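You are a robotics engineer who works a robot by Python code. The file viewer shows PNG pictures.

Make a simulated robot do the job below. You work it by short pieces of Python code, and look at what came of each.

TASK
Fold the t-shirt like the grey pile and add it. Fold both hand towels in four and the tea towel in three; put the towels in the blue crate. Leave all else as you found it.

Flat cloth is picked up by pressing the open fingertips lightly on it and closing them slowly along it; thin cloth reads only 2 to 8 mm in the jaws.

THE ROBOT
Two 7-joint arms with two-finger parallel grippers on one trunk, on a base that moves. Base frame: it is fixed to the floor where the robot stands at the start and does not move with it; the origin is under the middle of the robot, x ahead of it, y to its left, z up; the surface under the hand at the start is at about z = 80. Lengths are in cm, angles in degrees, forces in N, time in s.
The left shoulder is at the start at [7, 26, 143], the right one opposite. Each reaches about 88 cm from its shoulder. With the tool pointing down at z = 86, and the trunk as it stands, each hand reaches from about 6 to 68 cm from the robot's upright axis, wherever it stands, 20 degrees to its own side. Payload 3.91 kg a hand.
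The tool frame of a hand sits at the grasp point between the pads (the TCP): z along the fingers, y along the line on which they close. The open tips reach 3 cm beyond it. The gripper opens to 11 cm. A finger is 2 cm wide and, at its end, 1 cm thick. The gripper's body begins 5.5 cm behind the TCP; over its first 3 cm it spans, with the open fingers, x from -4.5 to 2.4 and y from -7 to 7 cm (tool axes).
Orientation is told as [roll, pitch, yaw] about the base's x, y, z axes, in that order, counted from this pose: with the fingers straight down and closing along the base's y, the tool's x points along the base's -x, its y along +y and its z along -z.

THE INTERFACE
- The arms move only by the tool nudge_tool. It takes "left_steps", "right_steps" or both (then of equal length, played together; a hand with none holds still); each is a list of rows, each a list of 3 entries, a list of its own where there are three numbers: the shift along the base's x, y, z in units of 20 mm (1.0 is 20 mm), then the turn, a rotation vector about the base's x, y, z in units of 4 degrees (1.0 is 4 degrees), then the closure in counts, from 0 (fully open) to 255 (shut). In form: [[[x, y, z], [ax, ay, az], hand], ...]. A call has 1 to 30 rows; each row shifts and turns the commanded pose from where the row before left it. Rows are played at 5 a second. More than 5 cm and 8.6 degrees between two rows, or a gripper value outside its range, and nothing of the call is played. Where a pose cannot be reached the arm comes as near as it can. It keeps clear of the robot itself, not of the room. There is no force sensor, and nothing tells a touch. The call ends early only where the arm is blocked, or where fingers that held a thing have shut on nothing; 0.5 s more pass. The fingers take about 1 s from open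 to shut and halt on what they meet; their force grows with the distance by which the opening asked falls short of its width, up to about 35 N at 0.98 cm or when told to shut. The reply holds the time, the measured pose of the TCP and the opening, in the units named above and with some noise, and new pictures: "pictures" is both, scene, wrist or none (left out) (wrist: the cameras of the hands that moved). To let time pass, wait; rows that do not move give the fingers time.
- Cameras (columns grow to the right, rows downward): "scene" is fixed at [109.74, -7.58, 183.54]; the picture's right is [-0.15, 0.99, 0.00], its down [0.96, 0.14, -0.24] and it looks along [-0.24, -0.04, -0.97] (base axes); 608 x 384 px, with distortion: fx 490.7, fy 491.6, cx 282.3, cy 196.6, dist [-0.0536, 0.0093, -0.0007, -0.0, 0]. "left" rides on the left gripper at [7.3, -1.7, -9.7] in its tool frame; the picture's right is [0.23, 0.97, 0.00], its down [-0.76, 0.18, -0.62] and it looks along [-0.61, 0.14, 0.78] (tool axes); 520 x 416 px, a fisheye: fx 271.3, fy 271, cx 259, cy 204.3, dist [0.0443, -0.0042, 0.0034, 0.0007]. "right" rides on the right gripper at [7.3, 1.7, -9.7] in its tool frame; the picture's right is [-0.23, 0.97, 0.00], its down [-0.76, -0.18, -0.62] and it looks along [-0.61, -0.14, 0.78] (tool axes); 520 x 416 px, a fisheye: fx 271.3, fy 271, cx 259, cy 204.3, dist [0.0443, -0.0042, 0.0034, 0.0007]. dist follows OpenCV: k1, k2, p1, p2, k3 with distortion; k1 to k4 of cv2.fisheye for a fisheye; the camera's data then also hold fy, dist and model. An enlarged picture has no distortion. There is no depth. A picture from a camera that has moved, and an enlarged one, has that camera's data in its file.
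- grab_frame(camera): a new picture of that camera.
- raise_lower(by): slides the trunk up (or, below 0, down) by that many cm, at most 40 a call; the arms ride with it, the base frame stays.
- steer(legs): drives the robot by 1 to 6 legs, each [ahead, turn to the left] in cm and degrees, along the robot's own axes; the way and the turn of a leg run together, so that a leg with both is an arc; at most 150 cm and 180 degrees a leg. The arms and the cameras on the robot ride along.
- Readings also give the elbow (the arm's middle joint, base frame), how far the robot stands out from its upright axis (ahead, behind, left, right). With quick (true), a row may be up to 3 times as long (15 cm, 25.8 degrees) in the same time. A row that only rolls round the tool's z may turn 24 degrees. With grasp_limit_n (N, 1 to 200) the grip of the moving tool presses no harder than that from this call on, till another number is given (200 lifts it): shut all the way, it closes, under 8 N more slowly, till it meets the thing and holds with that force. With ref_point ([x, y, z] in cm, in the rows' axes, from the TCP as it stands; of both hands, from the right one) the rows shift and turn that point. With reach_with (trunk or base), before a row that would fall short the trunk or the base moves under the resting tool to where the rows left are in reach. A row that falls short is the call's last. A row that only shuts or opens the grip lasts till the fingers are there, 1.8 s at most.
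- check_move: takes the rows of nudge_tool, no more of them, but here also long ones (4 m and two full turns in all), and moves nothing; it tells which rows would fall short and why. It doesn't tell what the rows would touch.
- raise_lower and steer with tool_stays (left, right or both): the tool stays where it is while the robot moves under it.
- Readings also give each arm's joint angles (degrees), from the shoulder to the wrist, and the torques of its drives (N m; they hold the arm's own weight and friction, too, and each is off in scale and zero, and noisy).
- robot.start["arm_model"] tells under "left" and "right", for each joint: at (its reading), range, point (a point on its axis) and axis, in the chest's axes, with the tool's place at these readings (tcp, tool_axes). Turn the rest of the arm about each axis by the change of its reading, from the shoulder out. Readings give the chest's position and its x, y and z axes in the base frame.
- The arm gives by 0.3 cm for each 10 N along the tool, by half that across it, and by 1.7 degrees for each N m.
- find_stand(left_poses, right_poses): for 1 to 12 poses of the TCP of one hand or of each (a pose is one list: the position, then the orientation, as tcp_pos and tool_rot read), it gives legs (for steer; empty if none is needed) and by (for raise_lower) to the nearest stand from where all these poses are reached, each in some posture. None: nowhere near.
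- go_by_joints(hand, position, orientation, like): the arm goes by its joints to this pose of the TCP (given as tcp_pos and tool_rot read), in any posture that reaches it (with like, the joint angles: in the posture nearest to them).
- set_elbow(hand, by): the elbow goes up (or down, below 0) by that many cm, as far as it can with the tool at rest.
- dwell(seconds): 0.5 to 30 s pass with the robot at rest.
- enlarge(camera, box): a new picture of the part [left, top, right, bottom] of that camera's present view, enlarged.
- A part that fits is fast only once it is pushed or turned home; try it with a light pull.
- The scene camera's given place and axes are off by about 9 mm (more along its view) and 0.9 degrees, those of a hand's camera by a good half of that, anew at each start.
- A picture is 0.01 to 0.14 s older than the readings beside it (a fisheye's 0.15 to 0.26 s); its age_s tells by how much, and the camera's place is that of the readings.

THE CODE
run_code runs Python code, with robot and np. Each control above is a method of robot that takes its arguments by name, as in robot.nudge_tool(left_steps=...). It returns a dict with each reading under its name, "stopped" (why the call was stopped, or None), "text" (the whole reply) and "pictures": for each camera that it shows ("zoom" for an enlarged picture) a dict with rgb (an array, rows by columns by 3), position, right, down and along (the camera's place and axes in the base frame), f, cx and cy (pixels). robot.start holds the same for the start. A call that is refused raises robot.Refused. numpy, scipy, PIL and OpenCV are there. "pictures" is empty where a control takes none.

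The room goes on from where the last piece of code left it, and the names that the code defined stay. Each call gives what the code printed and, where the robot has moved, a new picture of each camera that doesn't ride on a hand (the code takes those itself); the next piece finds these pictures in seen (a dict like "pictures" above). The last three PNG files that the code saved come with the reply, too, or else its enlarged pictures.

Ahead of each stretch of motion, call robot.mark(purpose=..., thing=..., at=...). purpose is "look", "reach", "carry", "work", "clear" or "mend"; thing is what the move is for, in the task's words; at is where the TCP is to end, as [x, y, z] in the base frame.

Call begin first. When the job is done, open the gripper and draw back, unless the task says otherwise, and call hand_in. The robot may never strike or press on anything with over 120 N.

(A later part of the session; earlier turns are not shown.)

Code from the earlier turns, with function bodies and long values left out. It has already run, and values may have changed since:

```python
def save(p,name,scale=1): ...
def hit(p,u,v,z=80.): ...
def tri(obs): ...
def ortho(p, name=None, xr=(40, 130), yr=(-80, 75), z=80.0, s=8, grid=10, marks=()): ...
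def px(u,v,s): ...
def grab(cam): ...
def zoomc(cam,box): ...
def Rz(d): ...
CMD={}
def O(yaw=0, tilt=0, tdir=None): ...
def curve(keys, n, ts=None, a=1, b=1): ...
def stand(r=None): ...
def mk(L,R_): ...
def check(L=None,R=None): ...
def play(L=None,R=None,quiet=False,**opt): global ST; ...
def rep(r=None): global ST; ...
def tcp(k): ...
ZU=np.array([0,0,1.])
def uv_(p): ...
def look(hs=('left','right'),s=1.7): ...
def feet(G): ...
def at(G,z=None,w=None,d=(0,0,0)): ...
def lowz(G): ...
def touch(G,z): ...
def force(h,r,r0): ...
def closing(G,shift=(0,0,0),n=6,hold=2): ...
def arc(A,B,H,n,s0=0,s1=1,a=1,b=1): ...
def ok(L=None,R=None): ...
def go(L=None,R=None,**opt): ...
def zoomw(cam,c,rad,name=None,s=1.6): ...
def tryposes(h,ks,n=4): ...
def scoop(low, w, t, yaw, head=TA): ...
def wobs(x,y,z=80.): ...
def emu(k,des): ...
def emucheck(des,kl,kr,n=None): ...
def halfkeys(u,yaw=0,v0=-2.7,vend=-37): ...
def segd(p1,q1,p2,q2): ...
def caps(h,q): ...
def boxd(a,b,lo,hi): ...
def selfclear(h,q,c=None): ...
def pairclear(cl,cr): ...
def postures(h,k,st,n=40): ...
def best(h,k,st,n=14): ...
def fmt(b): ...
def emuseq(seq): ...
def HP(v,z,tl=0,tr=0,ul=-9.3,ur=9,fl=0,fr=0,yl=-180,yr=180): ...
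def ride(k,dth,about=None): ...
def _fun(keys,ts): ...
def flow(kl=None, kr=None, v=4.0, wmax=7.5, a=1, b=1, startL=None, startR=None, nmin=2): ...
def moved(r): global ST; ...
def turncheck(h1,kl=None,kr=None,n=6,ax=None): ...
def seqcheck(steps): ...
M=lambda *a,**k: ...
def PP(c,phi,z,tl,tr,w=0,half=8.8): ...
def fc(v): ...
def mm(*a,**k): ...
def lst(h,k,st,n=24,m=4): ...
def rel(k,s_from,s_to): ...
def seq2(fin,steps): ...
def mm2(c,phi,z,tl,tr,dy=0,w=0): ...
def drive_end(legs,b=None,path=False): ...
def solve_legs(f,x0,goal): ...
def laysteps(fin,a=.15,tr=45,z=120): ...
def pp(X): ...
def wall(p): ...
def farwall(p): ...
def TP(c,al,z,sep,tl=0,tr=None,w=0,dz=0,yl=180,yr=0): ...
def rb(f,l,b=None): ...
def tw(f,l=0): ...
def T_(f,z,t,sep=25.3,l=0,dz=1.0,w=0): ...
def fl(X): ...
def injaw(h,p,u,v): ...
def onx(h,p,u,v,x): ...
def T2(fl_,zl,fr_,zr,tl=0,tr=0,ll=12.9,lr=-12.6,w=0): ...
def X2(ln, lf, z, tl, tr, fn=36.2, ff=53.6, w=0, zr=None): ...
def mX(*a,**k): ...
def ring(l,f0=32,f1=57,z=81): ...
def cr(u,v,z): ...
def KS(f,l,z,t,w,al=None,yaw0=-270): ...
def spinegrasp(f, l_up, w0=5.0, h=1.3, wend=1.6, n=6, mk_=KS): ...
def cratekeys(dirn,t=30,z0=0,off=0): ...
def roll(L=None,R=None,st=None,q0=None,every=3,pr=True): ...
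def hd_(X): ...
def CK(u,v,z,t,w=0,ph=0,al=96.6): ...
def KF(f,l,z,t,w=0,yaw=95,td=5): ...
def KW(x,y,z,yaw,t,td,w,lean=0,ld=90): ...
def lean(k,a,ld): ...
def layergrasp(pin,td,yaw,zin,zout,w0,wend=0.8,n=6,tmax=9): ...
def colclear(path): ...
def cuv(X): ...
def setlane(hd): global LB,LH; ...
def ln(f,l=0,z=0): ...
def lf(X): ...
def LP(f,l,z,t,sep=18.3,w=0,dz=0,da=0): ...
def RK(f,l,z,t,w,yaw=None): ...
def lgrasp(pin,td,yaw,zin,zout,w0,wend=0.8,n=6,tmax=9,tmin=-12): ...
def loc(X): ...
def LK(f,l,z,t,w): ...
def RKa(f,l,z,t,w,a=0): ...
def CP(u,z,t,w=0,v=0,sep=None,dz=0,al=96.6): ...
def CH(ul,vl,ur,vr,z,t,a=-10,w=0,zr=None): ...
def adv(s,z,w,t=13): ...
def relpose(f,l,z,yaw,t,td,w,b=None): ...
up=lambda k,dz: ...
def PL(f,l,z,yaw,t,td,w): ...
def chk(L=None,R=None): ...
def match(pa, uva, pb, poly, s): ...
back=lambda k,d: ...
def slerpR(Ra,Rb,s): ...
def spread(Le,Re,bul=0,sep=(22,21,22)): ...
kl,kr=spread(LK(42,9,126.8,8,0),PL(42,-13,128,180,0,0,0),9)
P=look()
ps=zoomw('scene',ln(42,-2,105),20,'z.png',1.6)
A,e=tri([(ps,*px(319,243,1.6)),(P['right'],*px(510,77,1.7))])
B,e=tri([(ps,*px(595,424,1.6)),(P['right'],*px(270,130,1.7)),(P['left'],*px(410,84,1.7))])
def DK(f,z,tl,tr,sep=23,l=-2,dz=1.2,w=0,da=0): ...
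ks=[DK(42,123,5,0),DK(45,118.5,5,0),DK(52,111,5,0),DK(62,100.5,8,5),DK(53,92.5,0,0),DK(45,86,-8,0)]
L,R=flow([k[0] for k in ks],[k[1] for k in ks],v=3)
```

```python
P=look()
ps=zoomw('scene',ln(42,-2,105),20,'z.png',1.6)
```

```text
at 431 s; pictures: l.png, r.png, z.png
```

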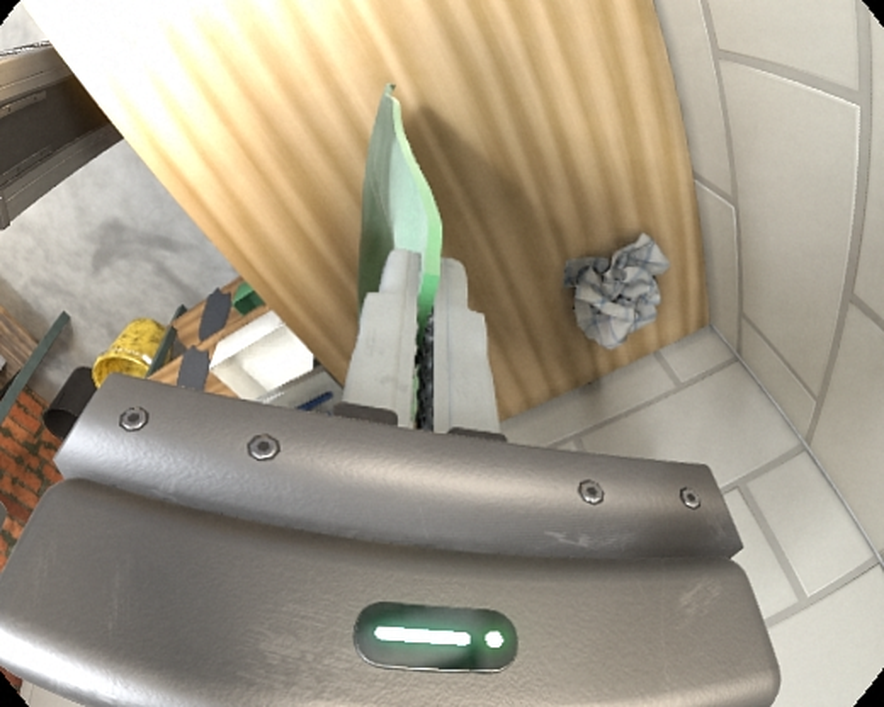

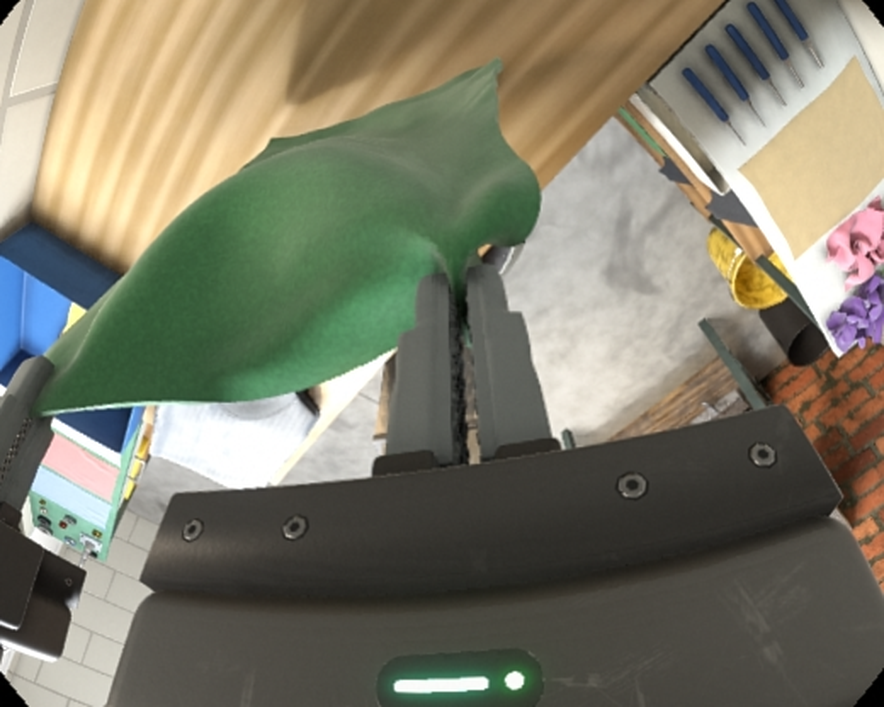

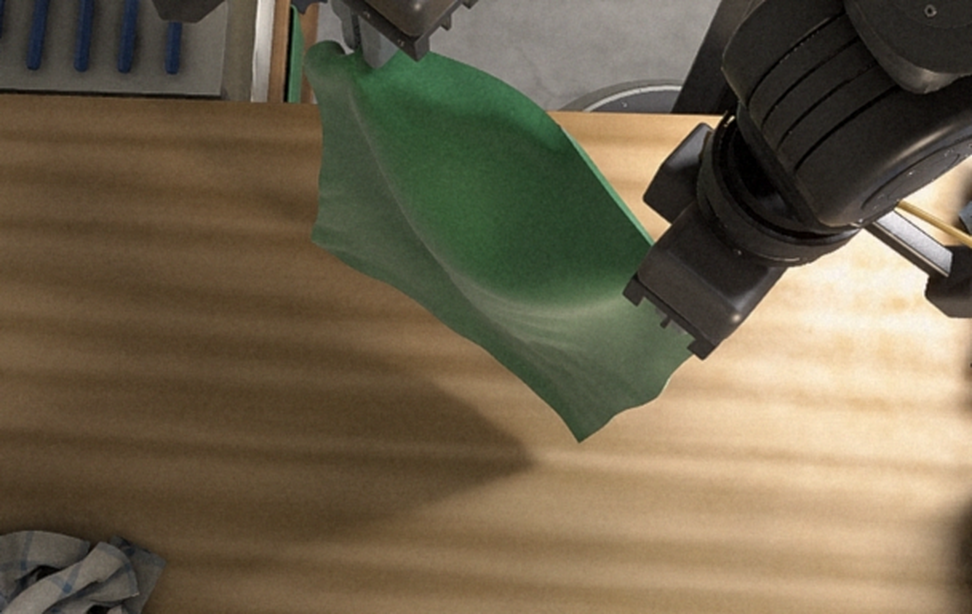

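```python
ks=[DK(44,124.3,8,0,dz=1),DK(48,121.5,8,0,dz=1),DK(56,114,10,5,dz=1),DK(66,103,14,10,dz=1)]
L,R=flow([k[0] for k in ks],[k[1] for k in ks],v=2.8)
print(len(L),chk(L,R))
robot.mark(purpose='work',thing='green hand towel',at=tcp(ks[-1][0]))
r=go(L,R)
P=look()
ps=grab('scene'); ortho(ps,'o.png',xr=(65,125),yr=(-45,20),s=14,grid=5)
```

```text
14 every row is in reach
t 434.3 stopped None base [52.81, 17.53, -32.8] chest z 142.25
  left tip [113.29 -10.2  102.53] err [-0.14  0.04  0.03] rot [13.7, 0.1, -122.7] w 0.29 
      q [92.3, 1.4, -125.0, 64.1, -53.3, 3.9, 67.4] elb [103.6, 14.3, 142.0] tq [36.88, 0.48, 8.11, -1.51, 0.29, -0.52, -0.04]
  right tip [100.98 -29.47 103.67] err [0.01 0.1  0.17] rot [0.0, 10.1, 147.5] w 0.41 
      q [95.3, 5.9, -128.9, 66.2, -51.6, 10.3, -24.4] elb [75.7, -29.5, 143.8] tq [27.93, 0.35, 5.64, -2.28, 0.28, -0.23, 0.03]
at 435 s; pictures: scene, l.png, r.png, o.png
```

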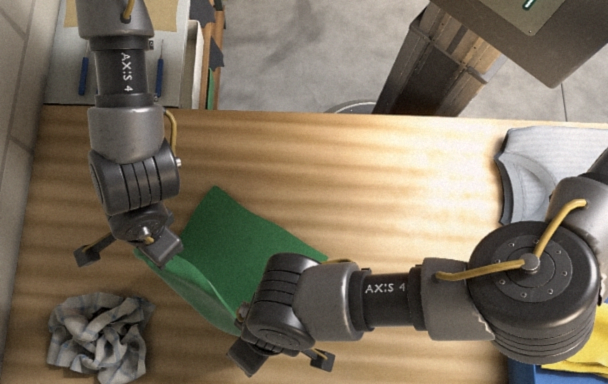

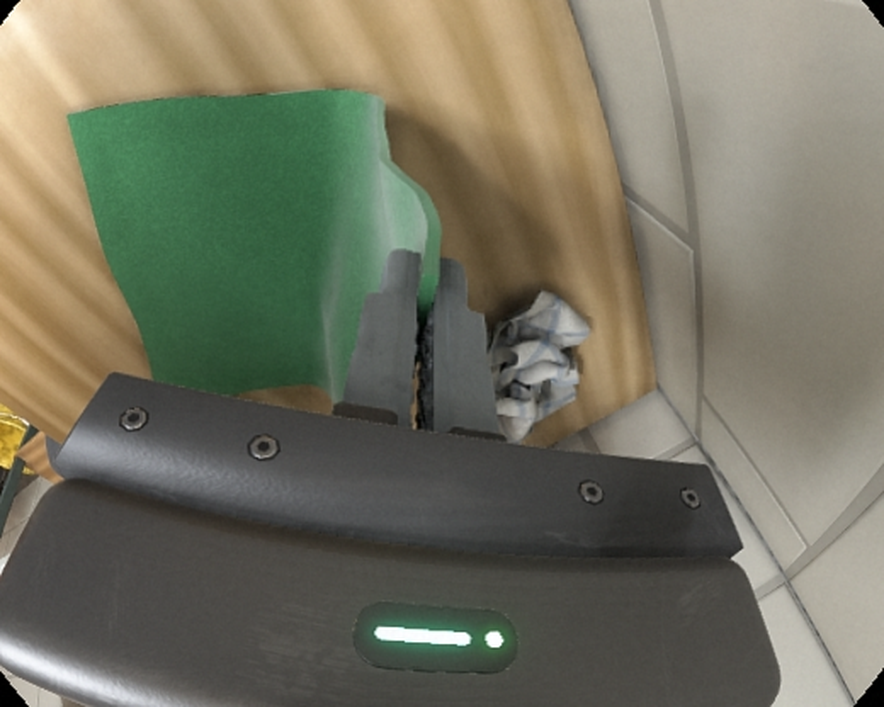

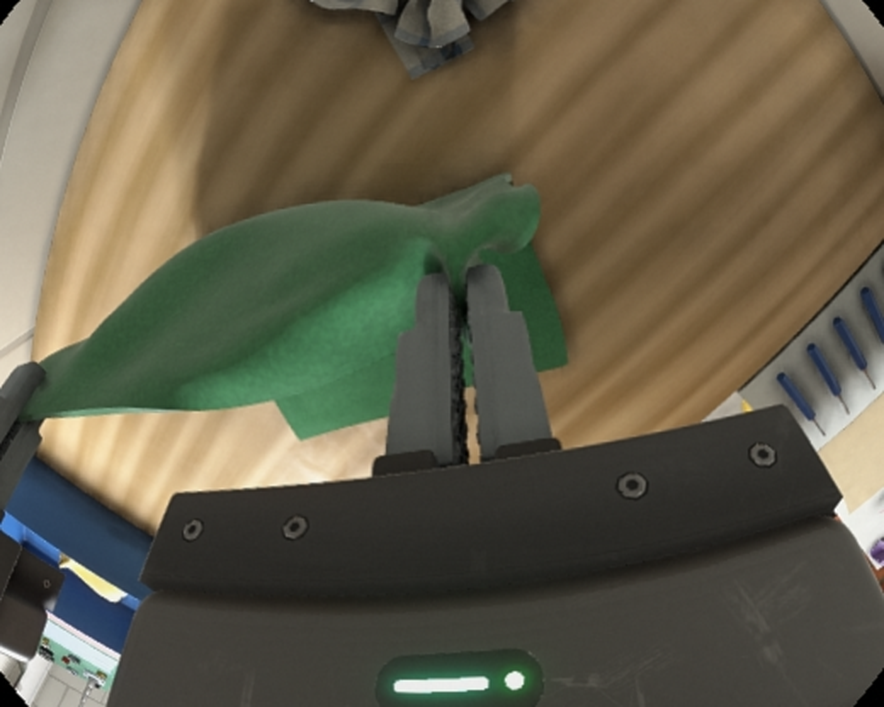

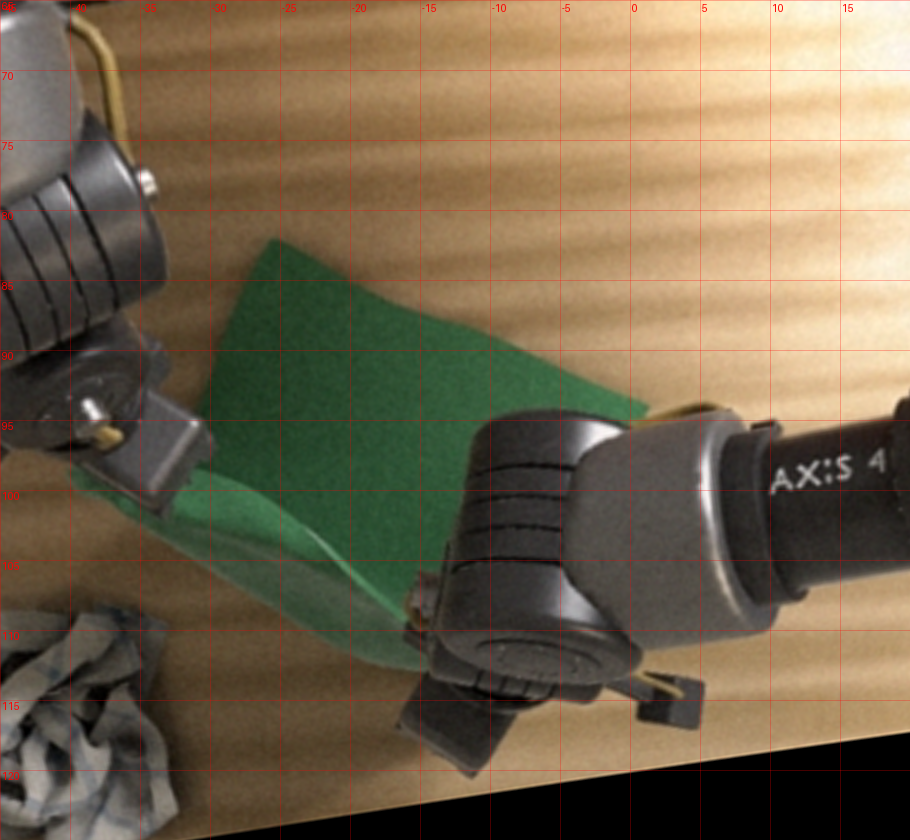

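```python
print('L cam BL',lf(hit(P['left'],*px(68,115,1.7),80.4)),' left edge',[lf(hit(P['left'],*px(u,v,1.7),80.4)) for u,v in[(200,96),(330,89)]],'near edge',[lf(hit(P['left'],*px(u,v,1.7),80.4)) for u,v in[(105,255),(152,372)]],'right edge',[lf(hit(P['left'],*px(u,v,1.7),80.4)) for u,v in[(240,392),(310,385)]])
print('R cam BL',lf(hit(P['right'],*px(300,440,1.7),80.4)),'BR',lf(hit(P['right'],*px(567,365,1.7),80.4)),'right edge',lf(hit(P['right'],*px(535,255,1.7),80.4)))
print('scene',lf([82,-25.6,80]),lf([93.9,1.3,80]))
```

```text
L cam BL [43.8  9.1 80.4]  left edge [array([54.1, 10.5, 80.4]), array([63.2, 11.7, 80.4])] near edge [array([45.5, -2.7, 80.4]), array([ 47.9, -15.8,  80.4])] right edge [array([ 56.9, -18.3,  80.4]), array([ 64.2, -17.1,  80.4])]
R cam BL [44.1  9.  80.4] BR [ 48.2 -19.9  80.4] right edge [ 59.4 -18.2  80.4]
scene [ 47.9 -20.4  80. ] [43.3  8.6 80. ]
at 435 s; pictures: none, as the robot has not moved
```

```python
BL=ln(43.8,9.0); BR=ln(48.1,-20.0)
ge=(BL-BR)/np.linalg.norm(BL-BR); gd=np.array([ge[1],-ge[0],0]); GH=np.degrees(np.arctan2(gd[1],gd[0])); print(GH,GH-LH)
def GK(a,z,tl,tr,ar=None,zr=None,il=2.1,ir=4.4,w=0,wr=None):
    ar=a if ar is None else ar
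    return (BL+gd*a-ge*il+ZU*z,O(GH+270,tl,GH),w),(BR+gd*ar+ge*ir+ZU*(z if zr is None else zr),O(GH+180,tr,GH),w if wr is None else wr)
def gl(X): d=np.array(X)-BR; return np.round([d@gd,d@ge,X[2]],1)
print(gl(CMD['left'][0]),gl(CMD['right'][0]))
ks=[GK(21,99.5,8,8,20.5,100.5),GK(13,92.5,0,3,11.5,92.5),GK(6,86,-10,0,3.8,85.5)]
L,R=flow([k[0] for k in ks],[k[1] for k in ks],v=2.8)
print(len(L),chk(L,R)); q=roll(L,R,every=6)
robot.mark(purpose='work',thing='green hand towel',at=tcp(ks[-1][0]))
r=go(L,R)
P=look()
ps=zoomw('scene',BR+gd*10+ge*15+ZU*81,19,'z.png',1.7)
```

```text
-24.365870796163062 8.434129203836935
[ 22.   26.6 102.5] [ 18.7   3.8 103.5]
11 every row is in reach
5 pair 8.9 l elb [103, 14, 135] q [82, 1, -124, 61, -56, 8, 74] sc 3.2 e 0.0 r elb [75, -29, 137] q [85, 5, -132, 65, -47, 9, -31] sc 4.0 e 0.0 wall 38.9
10 pair 9.6 l elb [101, 14, 130] q [73, -1, -125, 57, -55, 13, 73] sc 2.7 e 0.0 r elb [73, -30, 132] q [78, 8, -134, 74, -43, 0, -28] sc 4.3 e 0.0 wall 38.1
worst pair 8.4 wall 38.0
t 438.1 stopped None base [52.81, 17.52, -32.8] chest z 142.22
  left tip [98.96 -3.08 86.  ] err [-0.14 -0.06  0.  ] rot [-9.9, 0.0, -114.5] w 0.29 
      q [73.3, -1.9, -125.8, 56.9, -54.5, 12.9, 73.1] elb [100.5, 13.6, 129.6] tq [31.77, -2.64, 6.94, -0.4, -0.1, 0.05, -0.06]
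  right tip [ 87.65 -22.78  85.61] err [-0.04  0.12  0.11] rot [0.1, 0.2, 155.9] w 0.41 
      q [73.2, 12.3, -121.5, 73.3, -52.1, -6.7, -34.9] elb [71.6, -31.6, 129.8] tq [24.48, 1.1, 6.33, 1.25, 0.13, 0.08, -0.13]
at 438 s; pictures: scene, l.png, r.png, z.png
```

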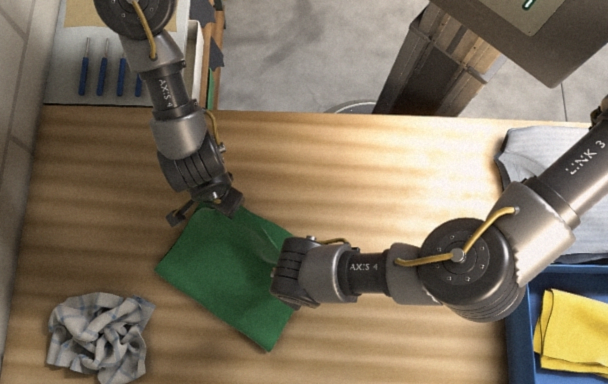

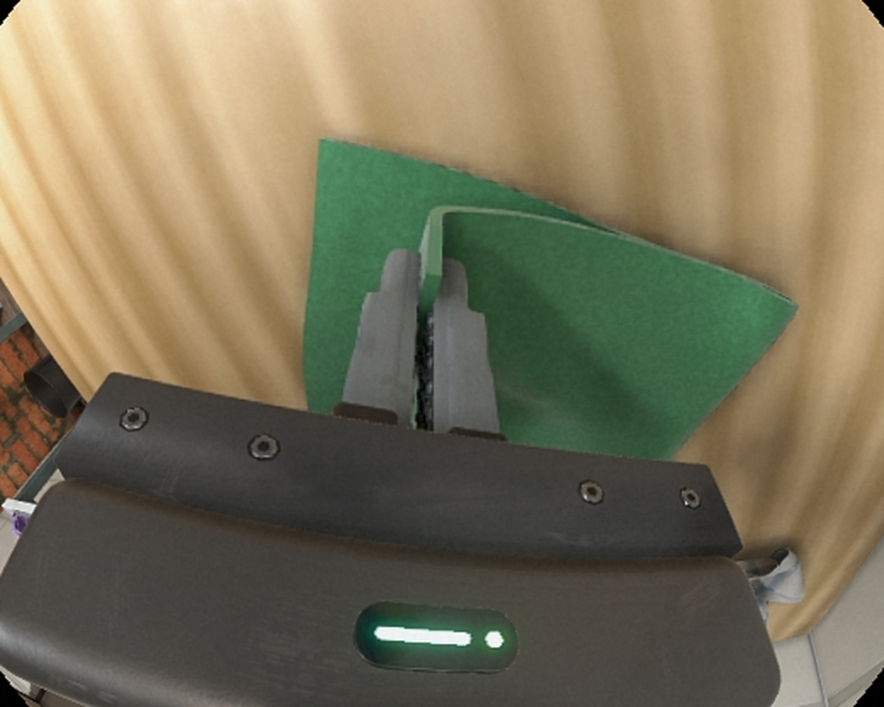

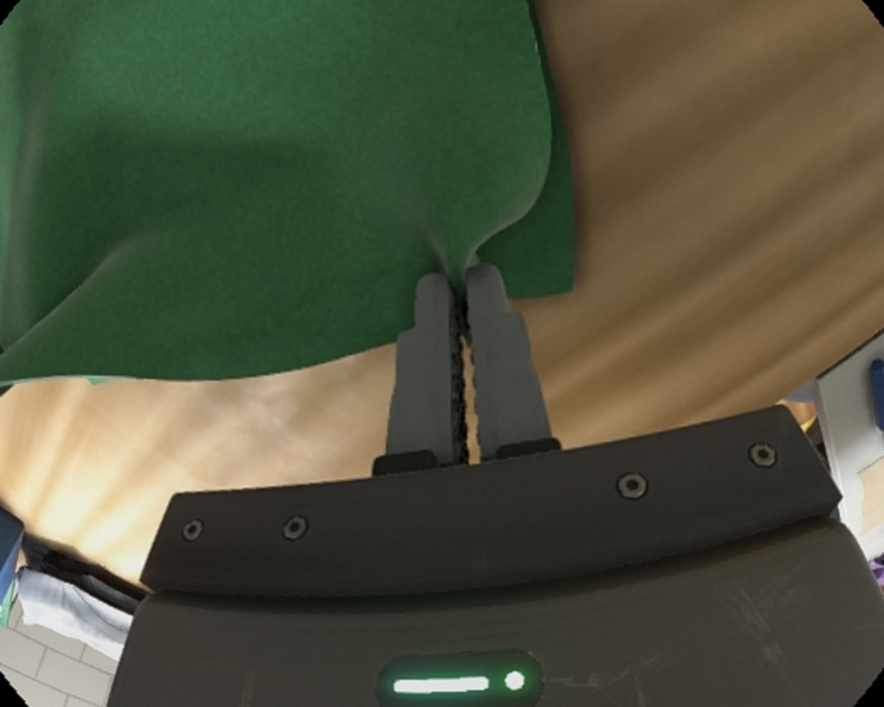

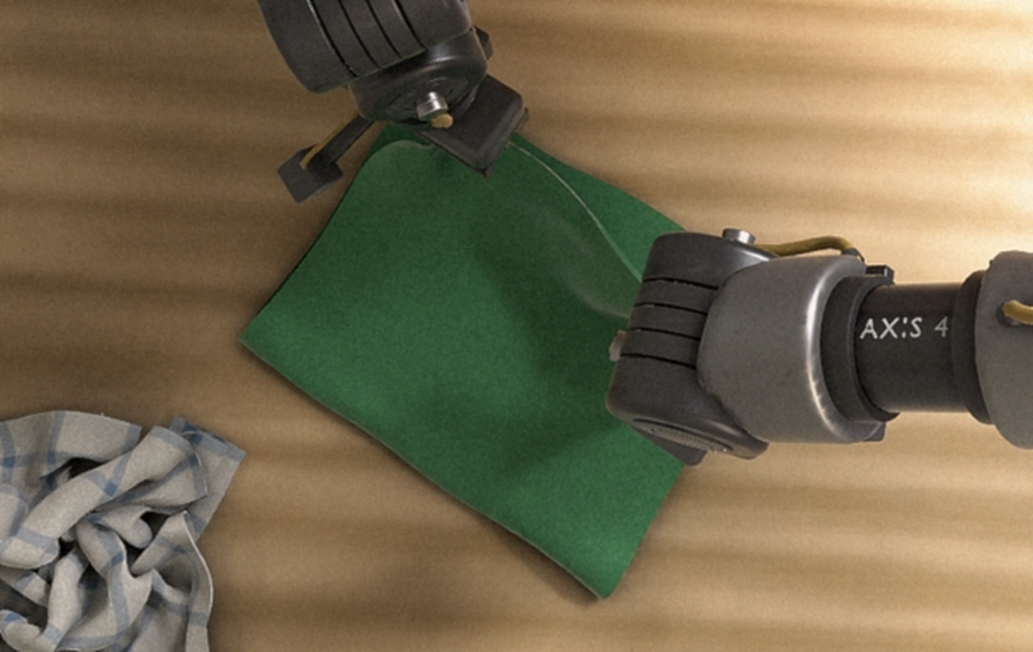

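```python
print('L: BL',gl(hit(P['left'],*px(319,139,1.7),80.4)),'fold',gl(hit(P['left'],*px(798,305,1.7),81.2)),'top edge',[gl(hit(P['left'],*px(u,v,1.7),z)) for u,v,z in[(700,262,81),(620,232,81.2),(540,214,82)]])
print('R: BR',gl(hit(P['right'],*px(573,290,1.7),80.4)),'top edge',[gl(hit(P['right'],*px(u,v,1.7),z)) for u,v,z in[(530,10,81.3),(548,90,82)]],'low edge',gl(hit(P['right'],*px(570,150,1.7),80.4)))
print('scene fold',gl(hit(ps,*px(240,342,1.7),81.2)),gl(hit(ps,*px(604,600,1.7),81.2)),gl(hit(ps,*px(420,470,1.7),81.2)))
zr=zoomc('right',[220,110,350,210]); save(zr,'r.png',1.5)
```

```text
L: BL [-0.3 29.4 80.4] fold [22.5 29.3 81.2] top edge [array([16.8, 29.3, 81. ]), array([12.8, 29.3, 81.2]), array([ 9.4, 29.2, 82. ])]
R: BR [-0.1 -0.1 80.4] top edge [array([11.9,  0.3, 81.3]), array([ 9.1,  0.3, 82. ])] low edge [ 6.4 -0.5 80.4]
scene fold [22.2  0.  81.2] [22.7 29.1 81.2] [22.5 14.7 81.2]
at 438 s; pictures: r.png
```

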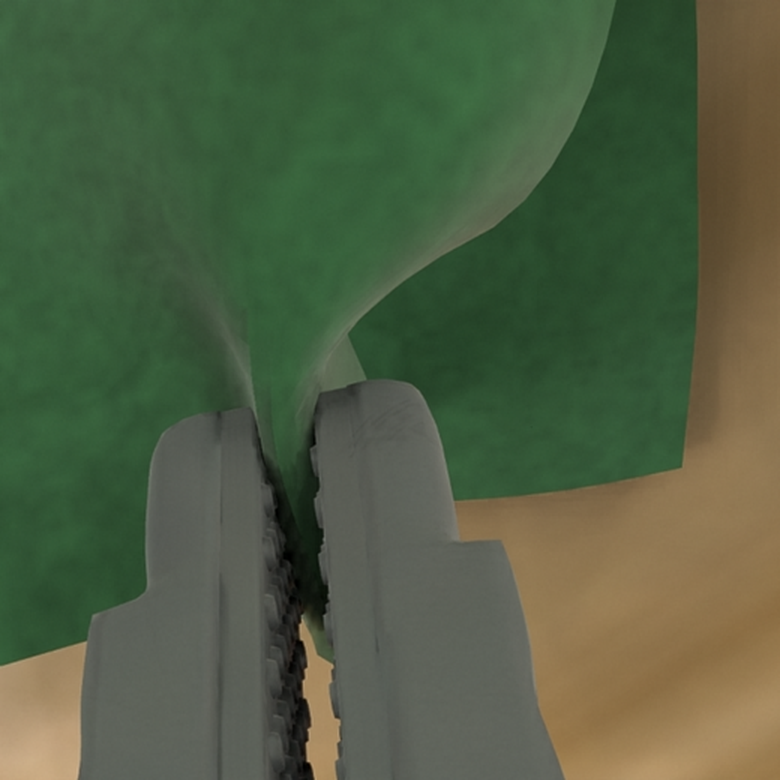

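```python
def gL(a,i,z,t,w): return (BL+gd*a-ge*i+ZU*z,O(GH+270,t,GH),w)
def gR(a,i,z,w,yaw=180): return (BR+gd*a+ge*i+ZU*z,O(GH+yaw,0,GH),w)
L,R=flow([gL(4.0,2.1,82.7,-13,0)],[gR(1.7,4.6,81.2,0)],v=1.8)
R+= [gR(1.7,4.6-s*2.0,81.15,0.4+4.2*s) for s in(.25,.5,.75,1)]+[gR(1.7,1.6,81.15,4.6),gR(1.7,0.2,81.2,4.6),gR(1.7,-1.4,81.4,4.6),gR(1.7,-2.6,82.4,4.8),gR(2.2,-3.2,84.5,5),gR(3.2,-3.2,87,5.2),gR(4,-3,88.5,5.4),gR(4.3,-3,89,5.4),gR(4.3,-3,89,5.4)]
L+= [L[-1]]*5+[gL(3.6,2.1,82.7,-14,1.6),gL(2.4,2.1,82.6,-16,2.6),gL(0.6,2.1,82.5,-18,2.8),gL(-1.4,2.1,82.5,-20,2.8),gL(-3,2.1,83.3,-19,3),gL(-3.6,2.2,85.8,-14,3.5),gL(-3.4,2.8,88.3,-9,4.2),gL(-3.2,3.2,89.3,-7,4.5)]
print(len(L),len(R),chk(L,R))
robot.mark(purpose='work',thing='green hand towel',at=tcp(L[3]))
r=go(L[:9],R[:9],quiet=True)
robot.mark(purpose='clear',thing='green hand towel',at=tcp(L[-1]))
r=go(L[9:],R[9:])
P=look()
ps=zoomw('scene',BR+gd*10+ge*15+ZU*81,19,'z.png',1.7)
```

```text
18 18 every row is in reach
t 442.9 stopped None base [52.81, 17.53, -32.8] chest z 142.19
  left tip [90.1  -0.18 89.3 ] err [-0.17  0.04  0.  ] rot [-6.9, -0.3, -114.5] w 4.49 
      q [73.5, 4.2, -116.3, 86.6, -61.3, -8.0, 90.5] elb [102.8, 16.6, 130.1] tq [29.16, -1.96, 9.75, 1.24, 0.06, 0.02, -0.04]
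  right tip [ 85.11 -29.76  89.1 ] err [0.02 0.08 0.1 ] rot [-0.1, 0.3, 155.8] w 5.52 
      q [77.8, 22.1, -121.1, 78.8, -52.7, -4.8, -40.0] elb [67.7, -36.6, 133.0] tq [24.28, 1.42, 5.45, 1.06, 0.16, 0.04, 0.16]
at 443 s; pictures: scene, l.png, r.png, z.png
```

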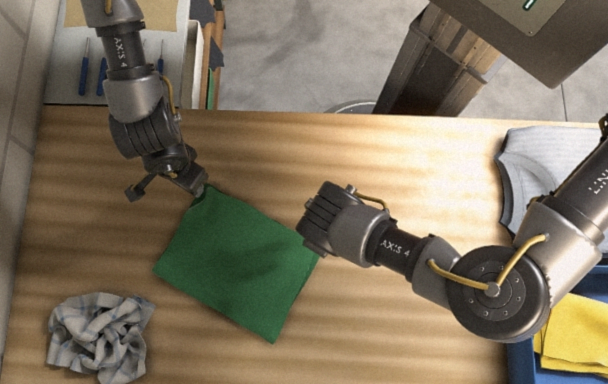

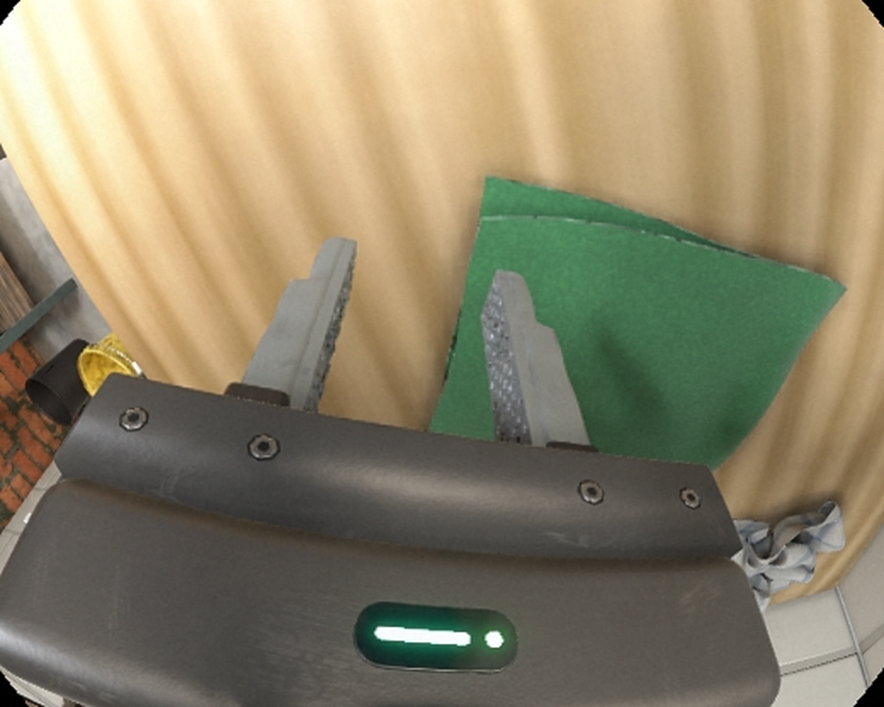

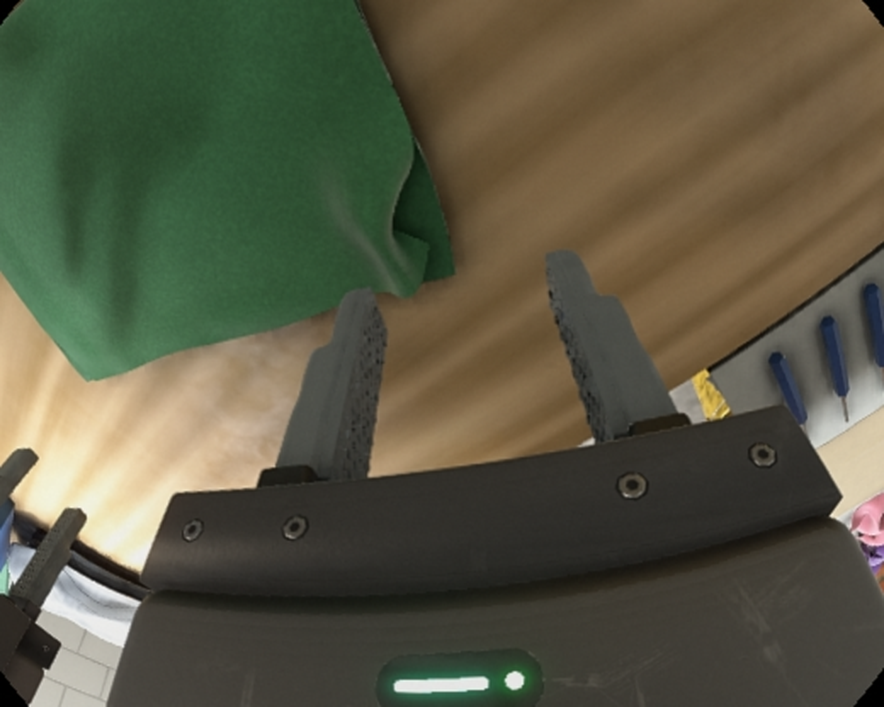

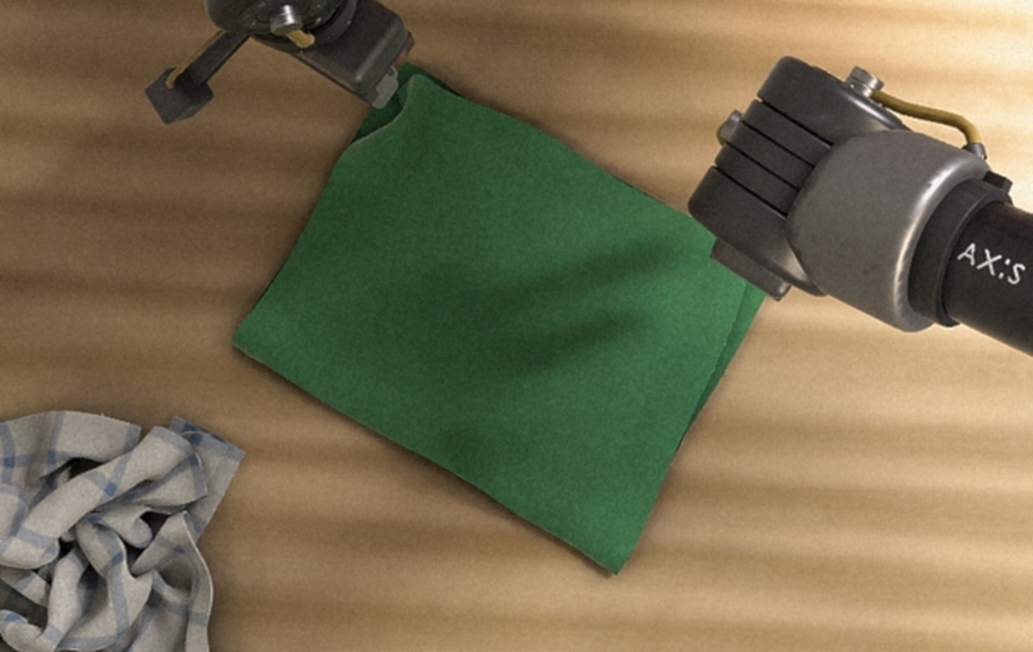

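```python
zr=zoomc('right',[170,70,290,190]); save(zr,'r.png',1.7)
zs=zoomw('scene',BR+gd*3+ge*2+ZU*81,5,'z.png',1.7)
print('L: BL',gl(hit(P['left'],*px(486,176,1.7),80.4)),'TL',gl(hit(P['left'],*px(481,217,1.7),80.8)),'fold',gl(hit(P['left'],*px(846,288,1.7),81.0)),'top edge',[gl(hit(P['left'],*px(u,v,1.7),80.8)) for u,v in[(560,218),(640,229),(730,250)]])
print('R: BR',gl(hit(P['right'],*px(455,273,1.7),80.4)),'top',[gl(hit(P['right'],*px(u,v,1.7),z)) for u,v,z in[(428,243,81),(412,297,81),(393,230,82),(414,140,81),(360,5,81),(230,340,80.8),(88,380,80.8)]])
print('scene fold',gl(hit(ps,*px(233,342,1.7),81.)),gl(hit(ps,*px(618,574,1.7),81.)),gl(hit(ps,*px(420,455,1.7),81.)))
```

```text
L: BL [-1.8 27.6 80.4] TL [-1.5 25.6 80.8] fold [20.4 29.1 81. ] top edge [array([ 2.2, 26.7, 80.8]), array([ 6.3, 27.5, 80.8]), array([11.6, 28.2, 80.8])]
R: BR [ 0.6 -2.  80.4] top [array([ 2.9, -1.2, 81. ]), array([-0. ,  0.4, 81. ]), array([ 4.3,  0.1, 82. ]), array([ 8. , -1.7, 81. ]), array([14.3, -1. , 81. ]), array([-0.5, 12.1, 80.8]), array([-1.1, 26.5, 80.8])]
scene fold [22.5 -0.4 81. ] [20.9 29.  81. ] [21.7 14.1 81. ]
at 443 s; pictures: r.png, z.png
```

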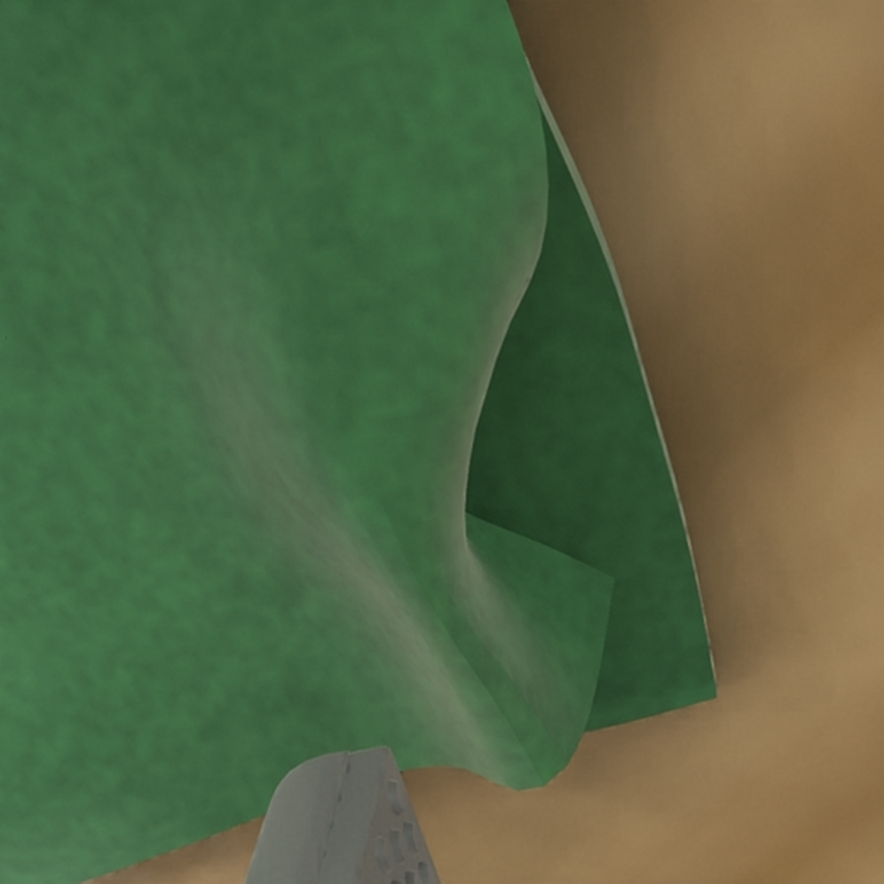

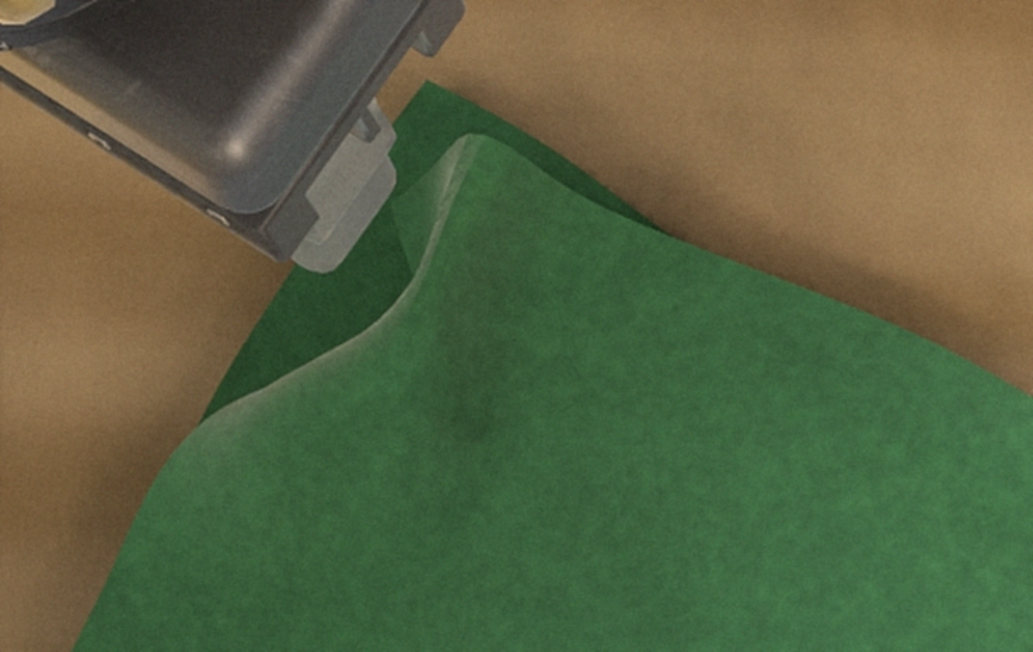

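```python
for a,b in[((613,578),(390,200)),((716,696),(428,80)),((530,788),(470,135)),((545,115),(200,428))]:
    X,e=tri([(zr,*px(*a,1.7)),(zs,*px(*b,1.7))]); print(gl(X),np.round(e,2))
def gp(a,e_,z): return BR+gd*a+ge*e_+ZU*z
dv=-0.62*gd-0.78*ge; dv/=np.linalg.norm(dv); hd=np.degrees(np.arctan2(dv[1],dv[0])); print(hd)
Oc=gp(2.5,-0.6,0); w0=4.6; Ic=Oc-dv*(w0+1)
print('inner',gl(Ic))
def SK(w,z,t=2): return (Ic+dv*(w+1)/2+ZU*z,O(hd-90+360,t,hd+180),w)
print(np.degrees(np.arctan2(SK(w0,80.6)[1][1,0],SK(w0,80.6)[1][0,0])),np.degrees(np.arctan2(CMD['right'][1][1,0],CMD['right'][1][0,0])))
ortho(P['right'],'ro.png',xr=(76,94),yr=(-36,-16),z=80.9,s=45,grid=2,marks=feet(SK(w0,80.6))+feet(SK(8.8,80.6)))
```

```text
[ 2.5 -1.2 80.8] [0.09 0.09]
[ 0.3 -2.1 80.2] [0.05 0.05]
[ 1.3 -0.  83.5] [0.12 0.12]
[ 7.7 -1.8 80.3] [0.28 0.28]
-152.84606904450607
inner [6.  3.8 0. ]
-62.8460690445061 -24.365870796163062
at 443 s; pictures: ro.png
```

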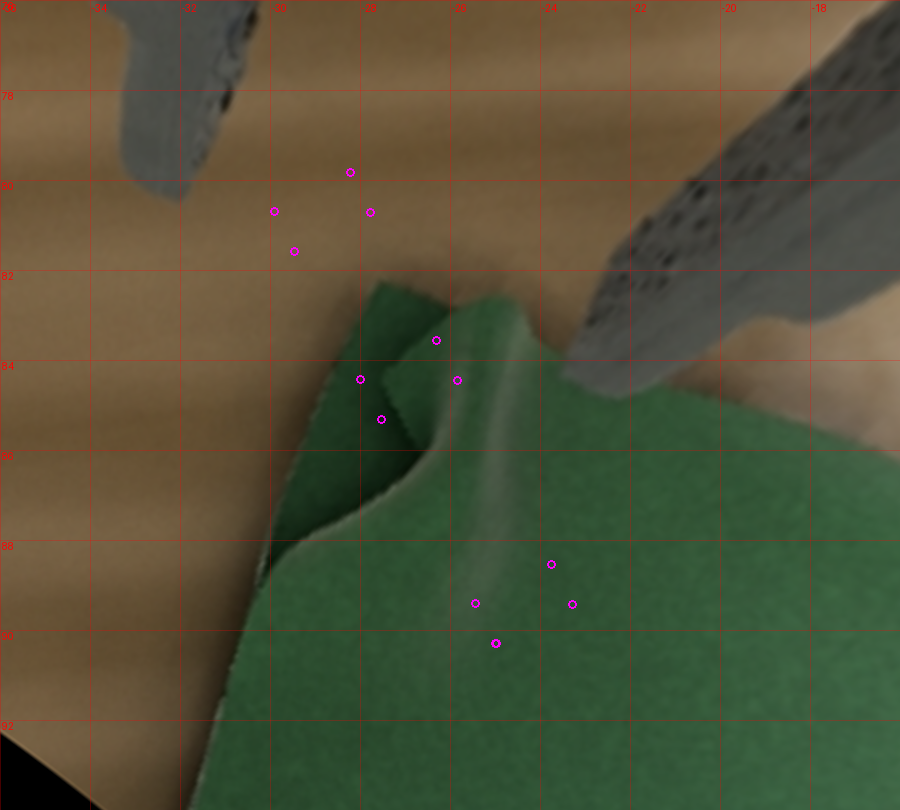

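```python
def hL(a,e_,z,w,yaw=270,t=0,td=0): return (gp(a,e_,z),O(GH+yaw,t,GH+td),w)
def hR(a,e_,z,w,yaw=180,t=0,td=0): return (gp(a,e_,z),O(GH+yaw,t,GH+td),w)
# right: inner (left-side) finger spans e -2.45..-1.45; hand tilted so that this finger is the lower one
pin=hR(1.0,-3.95,80.35,3.0,180,6,-90)
print([gl(p) for p in feet(pin)])
L,R=flow([hL(1.2,24,84,2.4),hL(1.8,23.6,80.58,2.0)],[hR(1.4,-4.1,84,3.4,180,5,-90),pin],v=2.6)
L+=[L[-1]]+[hL(1.8-0.2*s,23.6+2.5*s,80.58,2.0) for s in(.15,.4,.7,.92,1,1)]
print(len(L),chk(L,R))
robot.mark(purpose='mend',thing='green hand towel',at=tcp(L[-1]))
r=go(L,R)
P=look()
ps=zoomw('scene',BR+gd*10+ge*15+ZU*81,19,'z.png',1.7)
```

```text
[array([ 0. , -2.5, 80.2]), array([ 0. , -1.5, 80.1]), array([ 0. , -5.4, 80.5]), array([ 0. , -6.4, 80.6]), array([ 1.9, -2.5, 80.2]), array([ 1.9, -1.5, 80.1]), array([ 1.9, -5.4, 80.5]), array([ 1.9, -6.4, 80.6])]
13 every row is in reach
t 445.6 stopped None base [52.81, 17.53, -32.8] chest z 142.21
  left tip [94.33 -2.5  80.78] err [-0.3  -0.28  0.2 ] rot [0.0, -0.5, -114.6] w 1.99 
      q [65.8, -0.7, -122.8, 66.1, -50.9, -10.0, 78.2] elb [99.3, 15.2, 125.2] tq [27.59, -0.3, 5.12, 0.69, -0.75, -0.3, -0.05]
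  right tip [ 81.72 -29.18  80.56] err [0.03 0.17 0.21] rot [5.9, 0.4, 155.8] w 3.02 
      q [68.1, 17.3, -124.6, 70.1, -49.2, -11.4, -41.1] elb [68.1, -33.4, 126.8] tq [21.87, 1.43, 4.45, 1.07, -0.37, -0.06, 0.05]
at 446 s; pictures: scene, l.png, r.png, z.png
```

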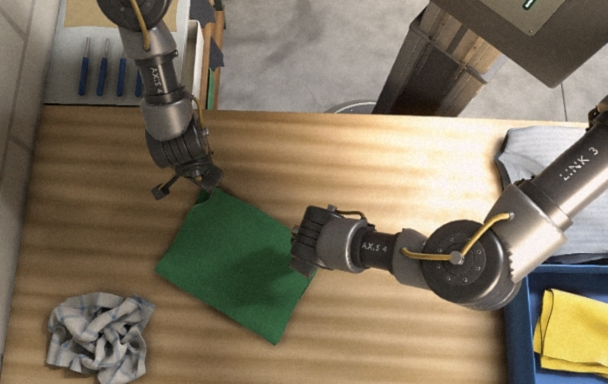

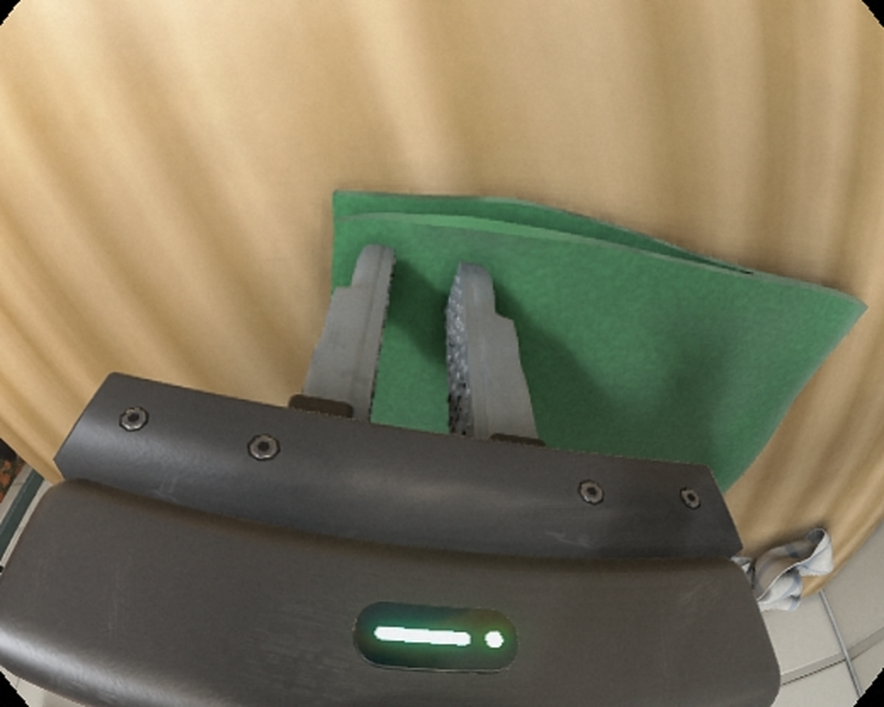

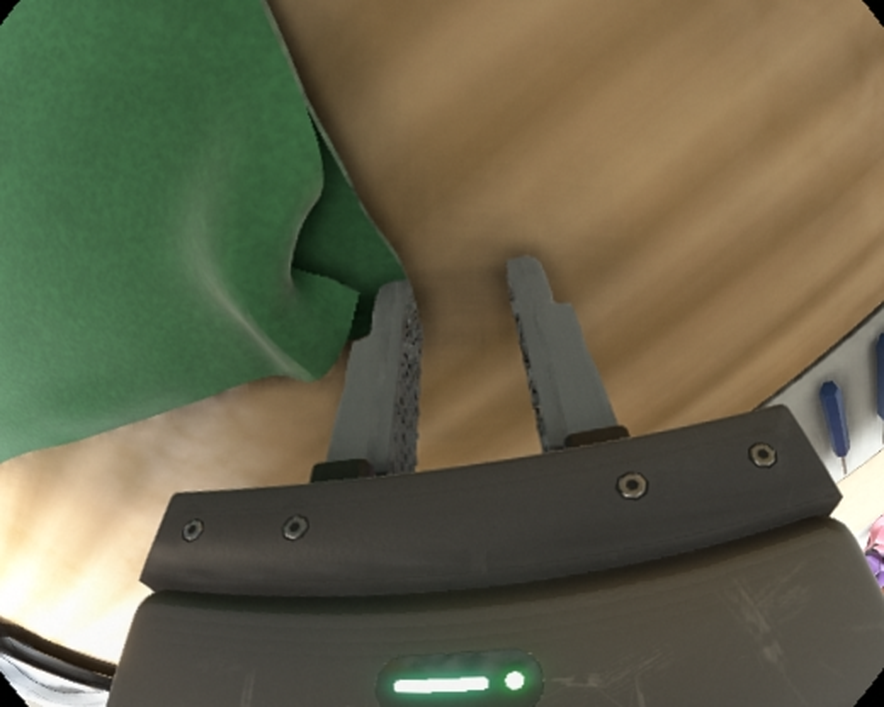

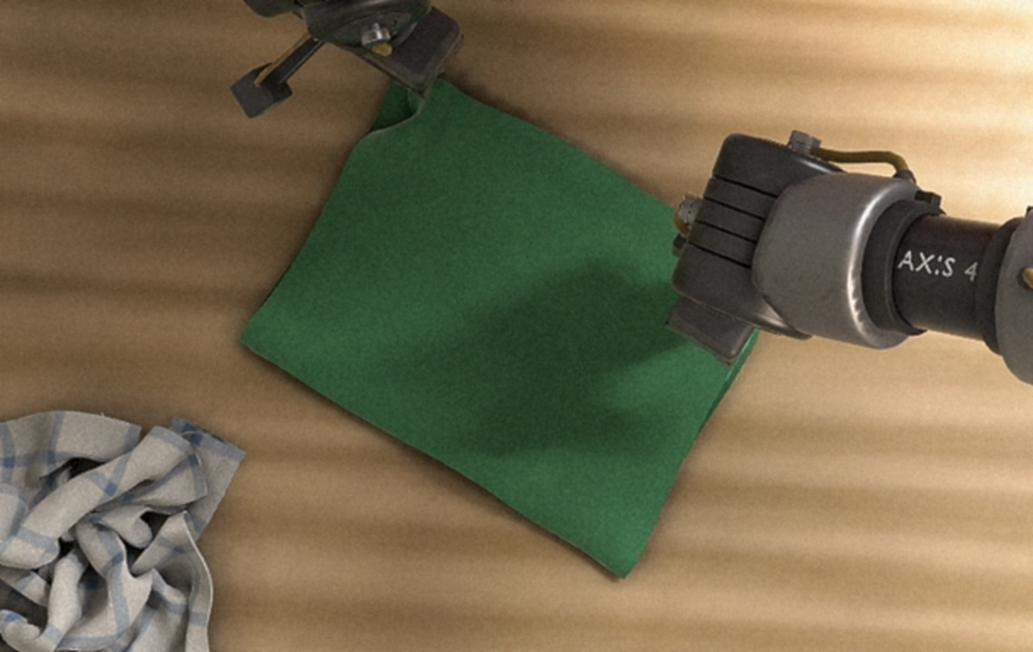

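```python
zr=zoomc('right',[130,110,260,240]); save(zr,'r.png',1.7)
zs=zoomw('scene',BR+gd*3+ge*2+ZU*81,5,'z.png',1.7)
print('L: BL',gl(hit(P['left'],*px(333,190,1.7),80.4)),'TL',gl(hit(P['left'],*px(334,217,1.7),80.9)),'fold',gl(hit(P['left'],*px(867,306,1.7),81.0)),'B edge',[gl(hit(P['left'],*px(u,v,1.7),80.4)) for u,v in[(500,198),(620,232)]],'top edge',[gl(hit(P['left'],*px(u,v,1.7),80.9)) for u,v in[(500,218),(620,242)]])
print('R: C',gl(hit(P['right'],*px(359,291,1.7),80.8)),gl(hit(P['right'],*px(400,262,1.7),80.4)),gl(hit(P['right'],*px(310,110,1.7),80.6)))
print('scene fold',gl(hit(ps,*px(241,342,1.7),81.)),gl(hit(ps,*px(625,578,1.7),81.)))
```

```text
L: BL [-1.8 28.1 80.4] TL [-1.6 27.5 80.9] fold [20.3 29.8 81. ] B edge [array([ 3.2, 29. , 80.4]), array([ 7.4, 28.9, 80.4])] top edge [array([ 3.3, 28.5, 80.9]), array([ 7.3, 28.8, 80.9])]
R: C [ 2.3 -0.7 80.8] [ 2.7 -2.2 80.4] [ 7.9 -1.1 80.6]
scene fold [22.2  0.  81. ] [20.9 29.5 81. ]
at 446 s; pictures: r.png, z.png
```

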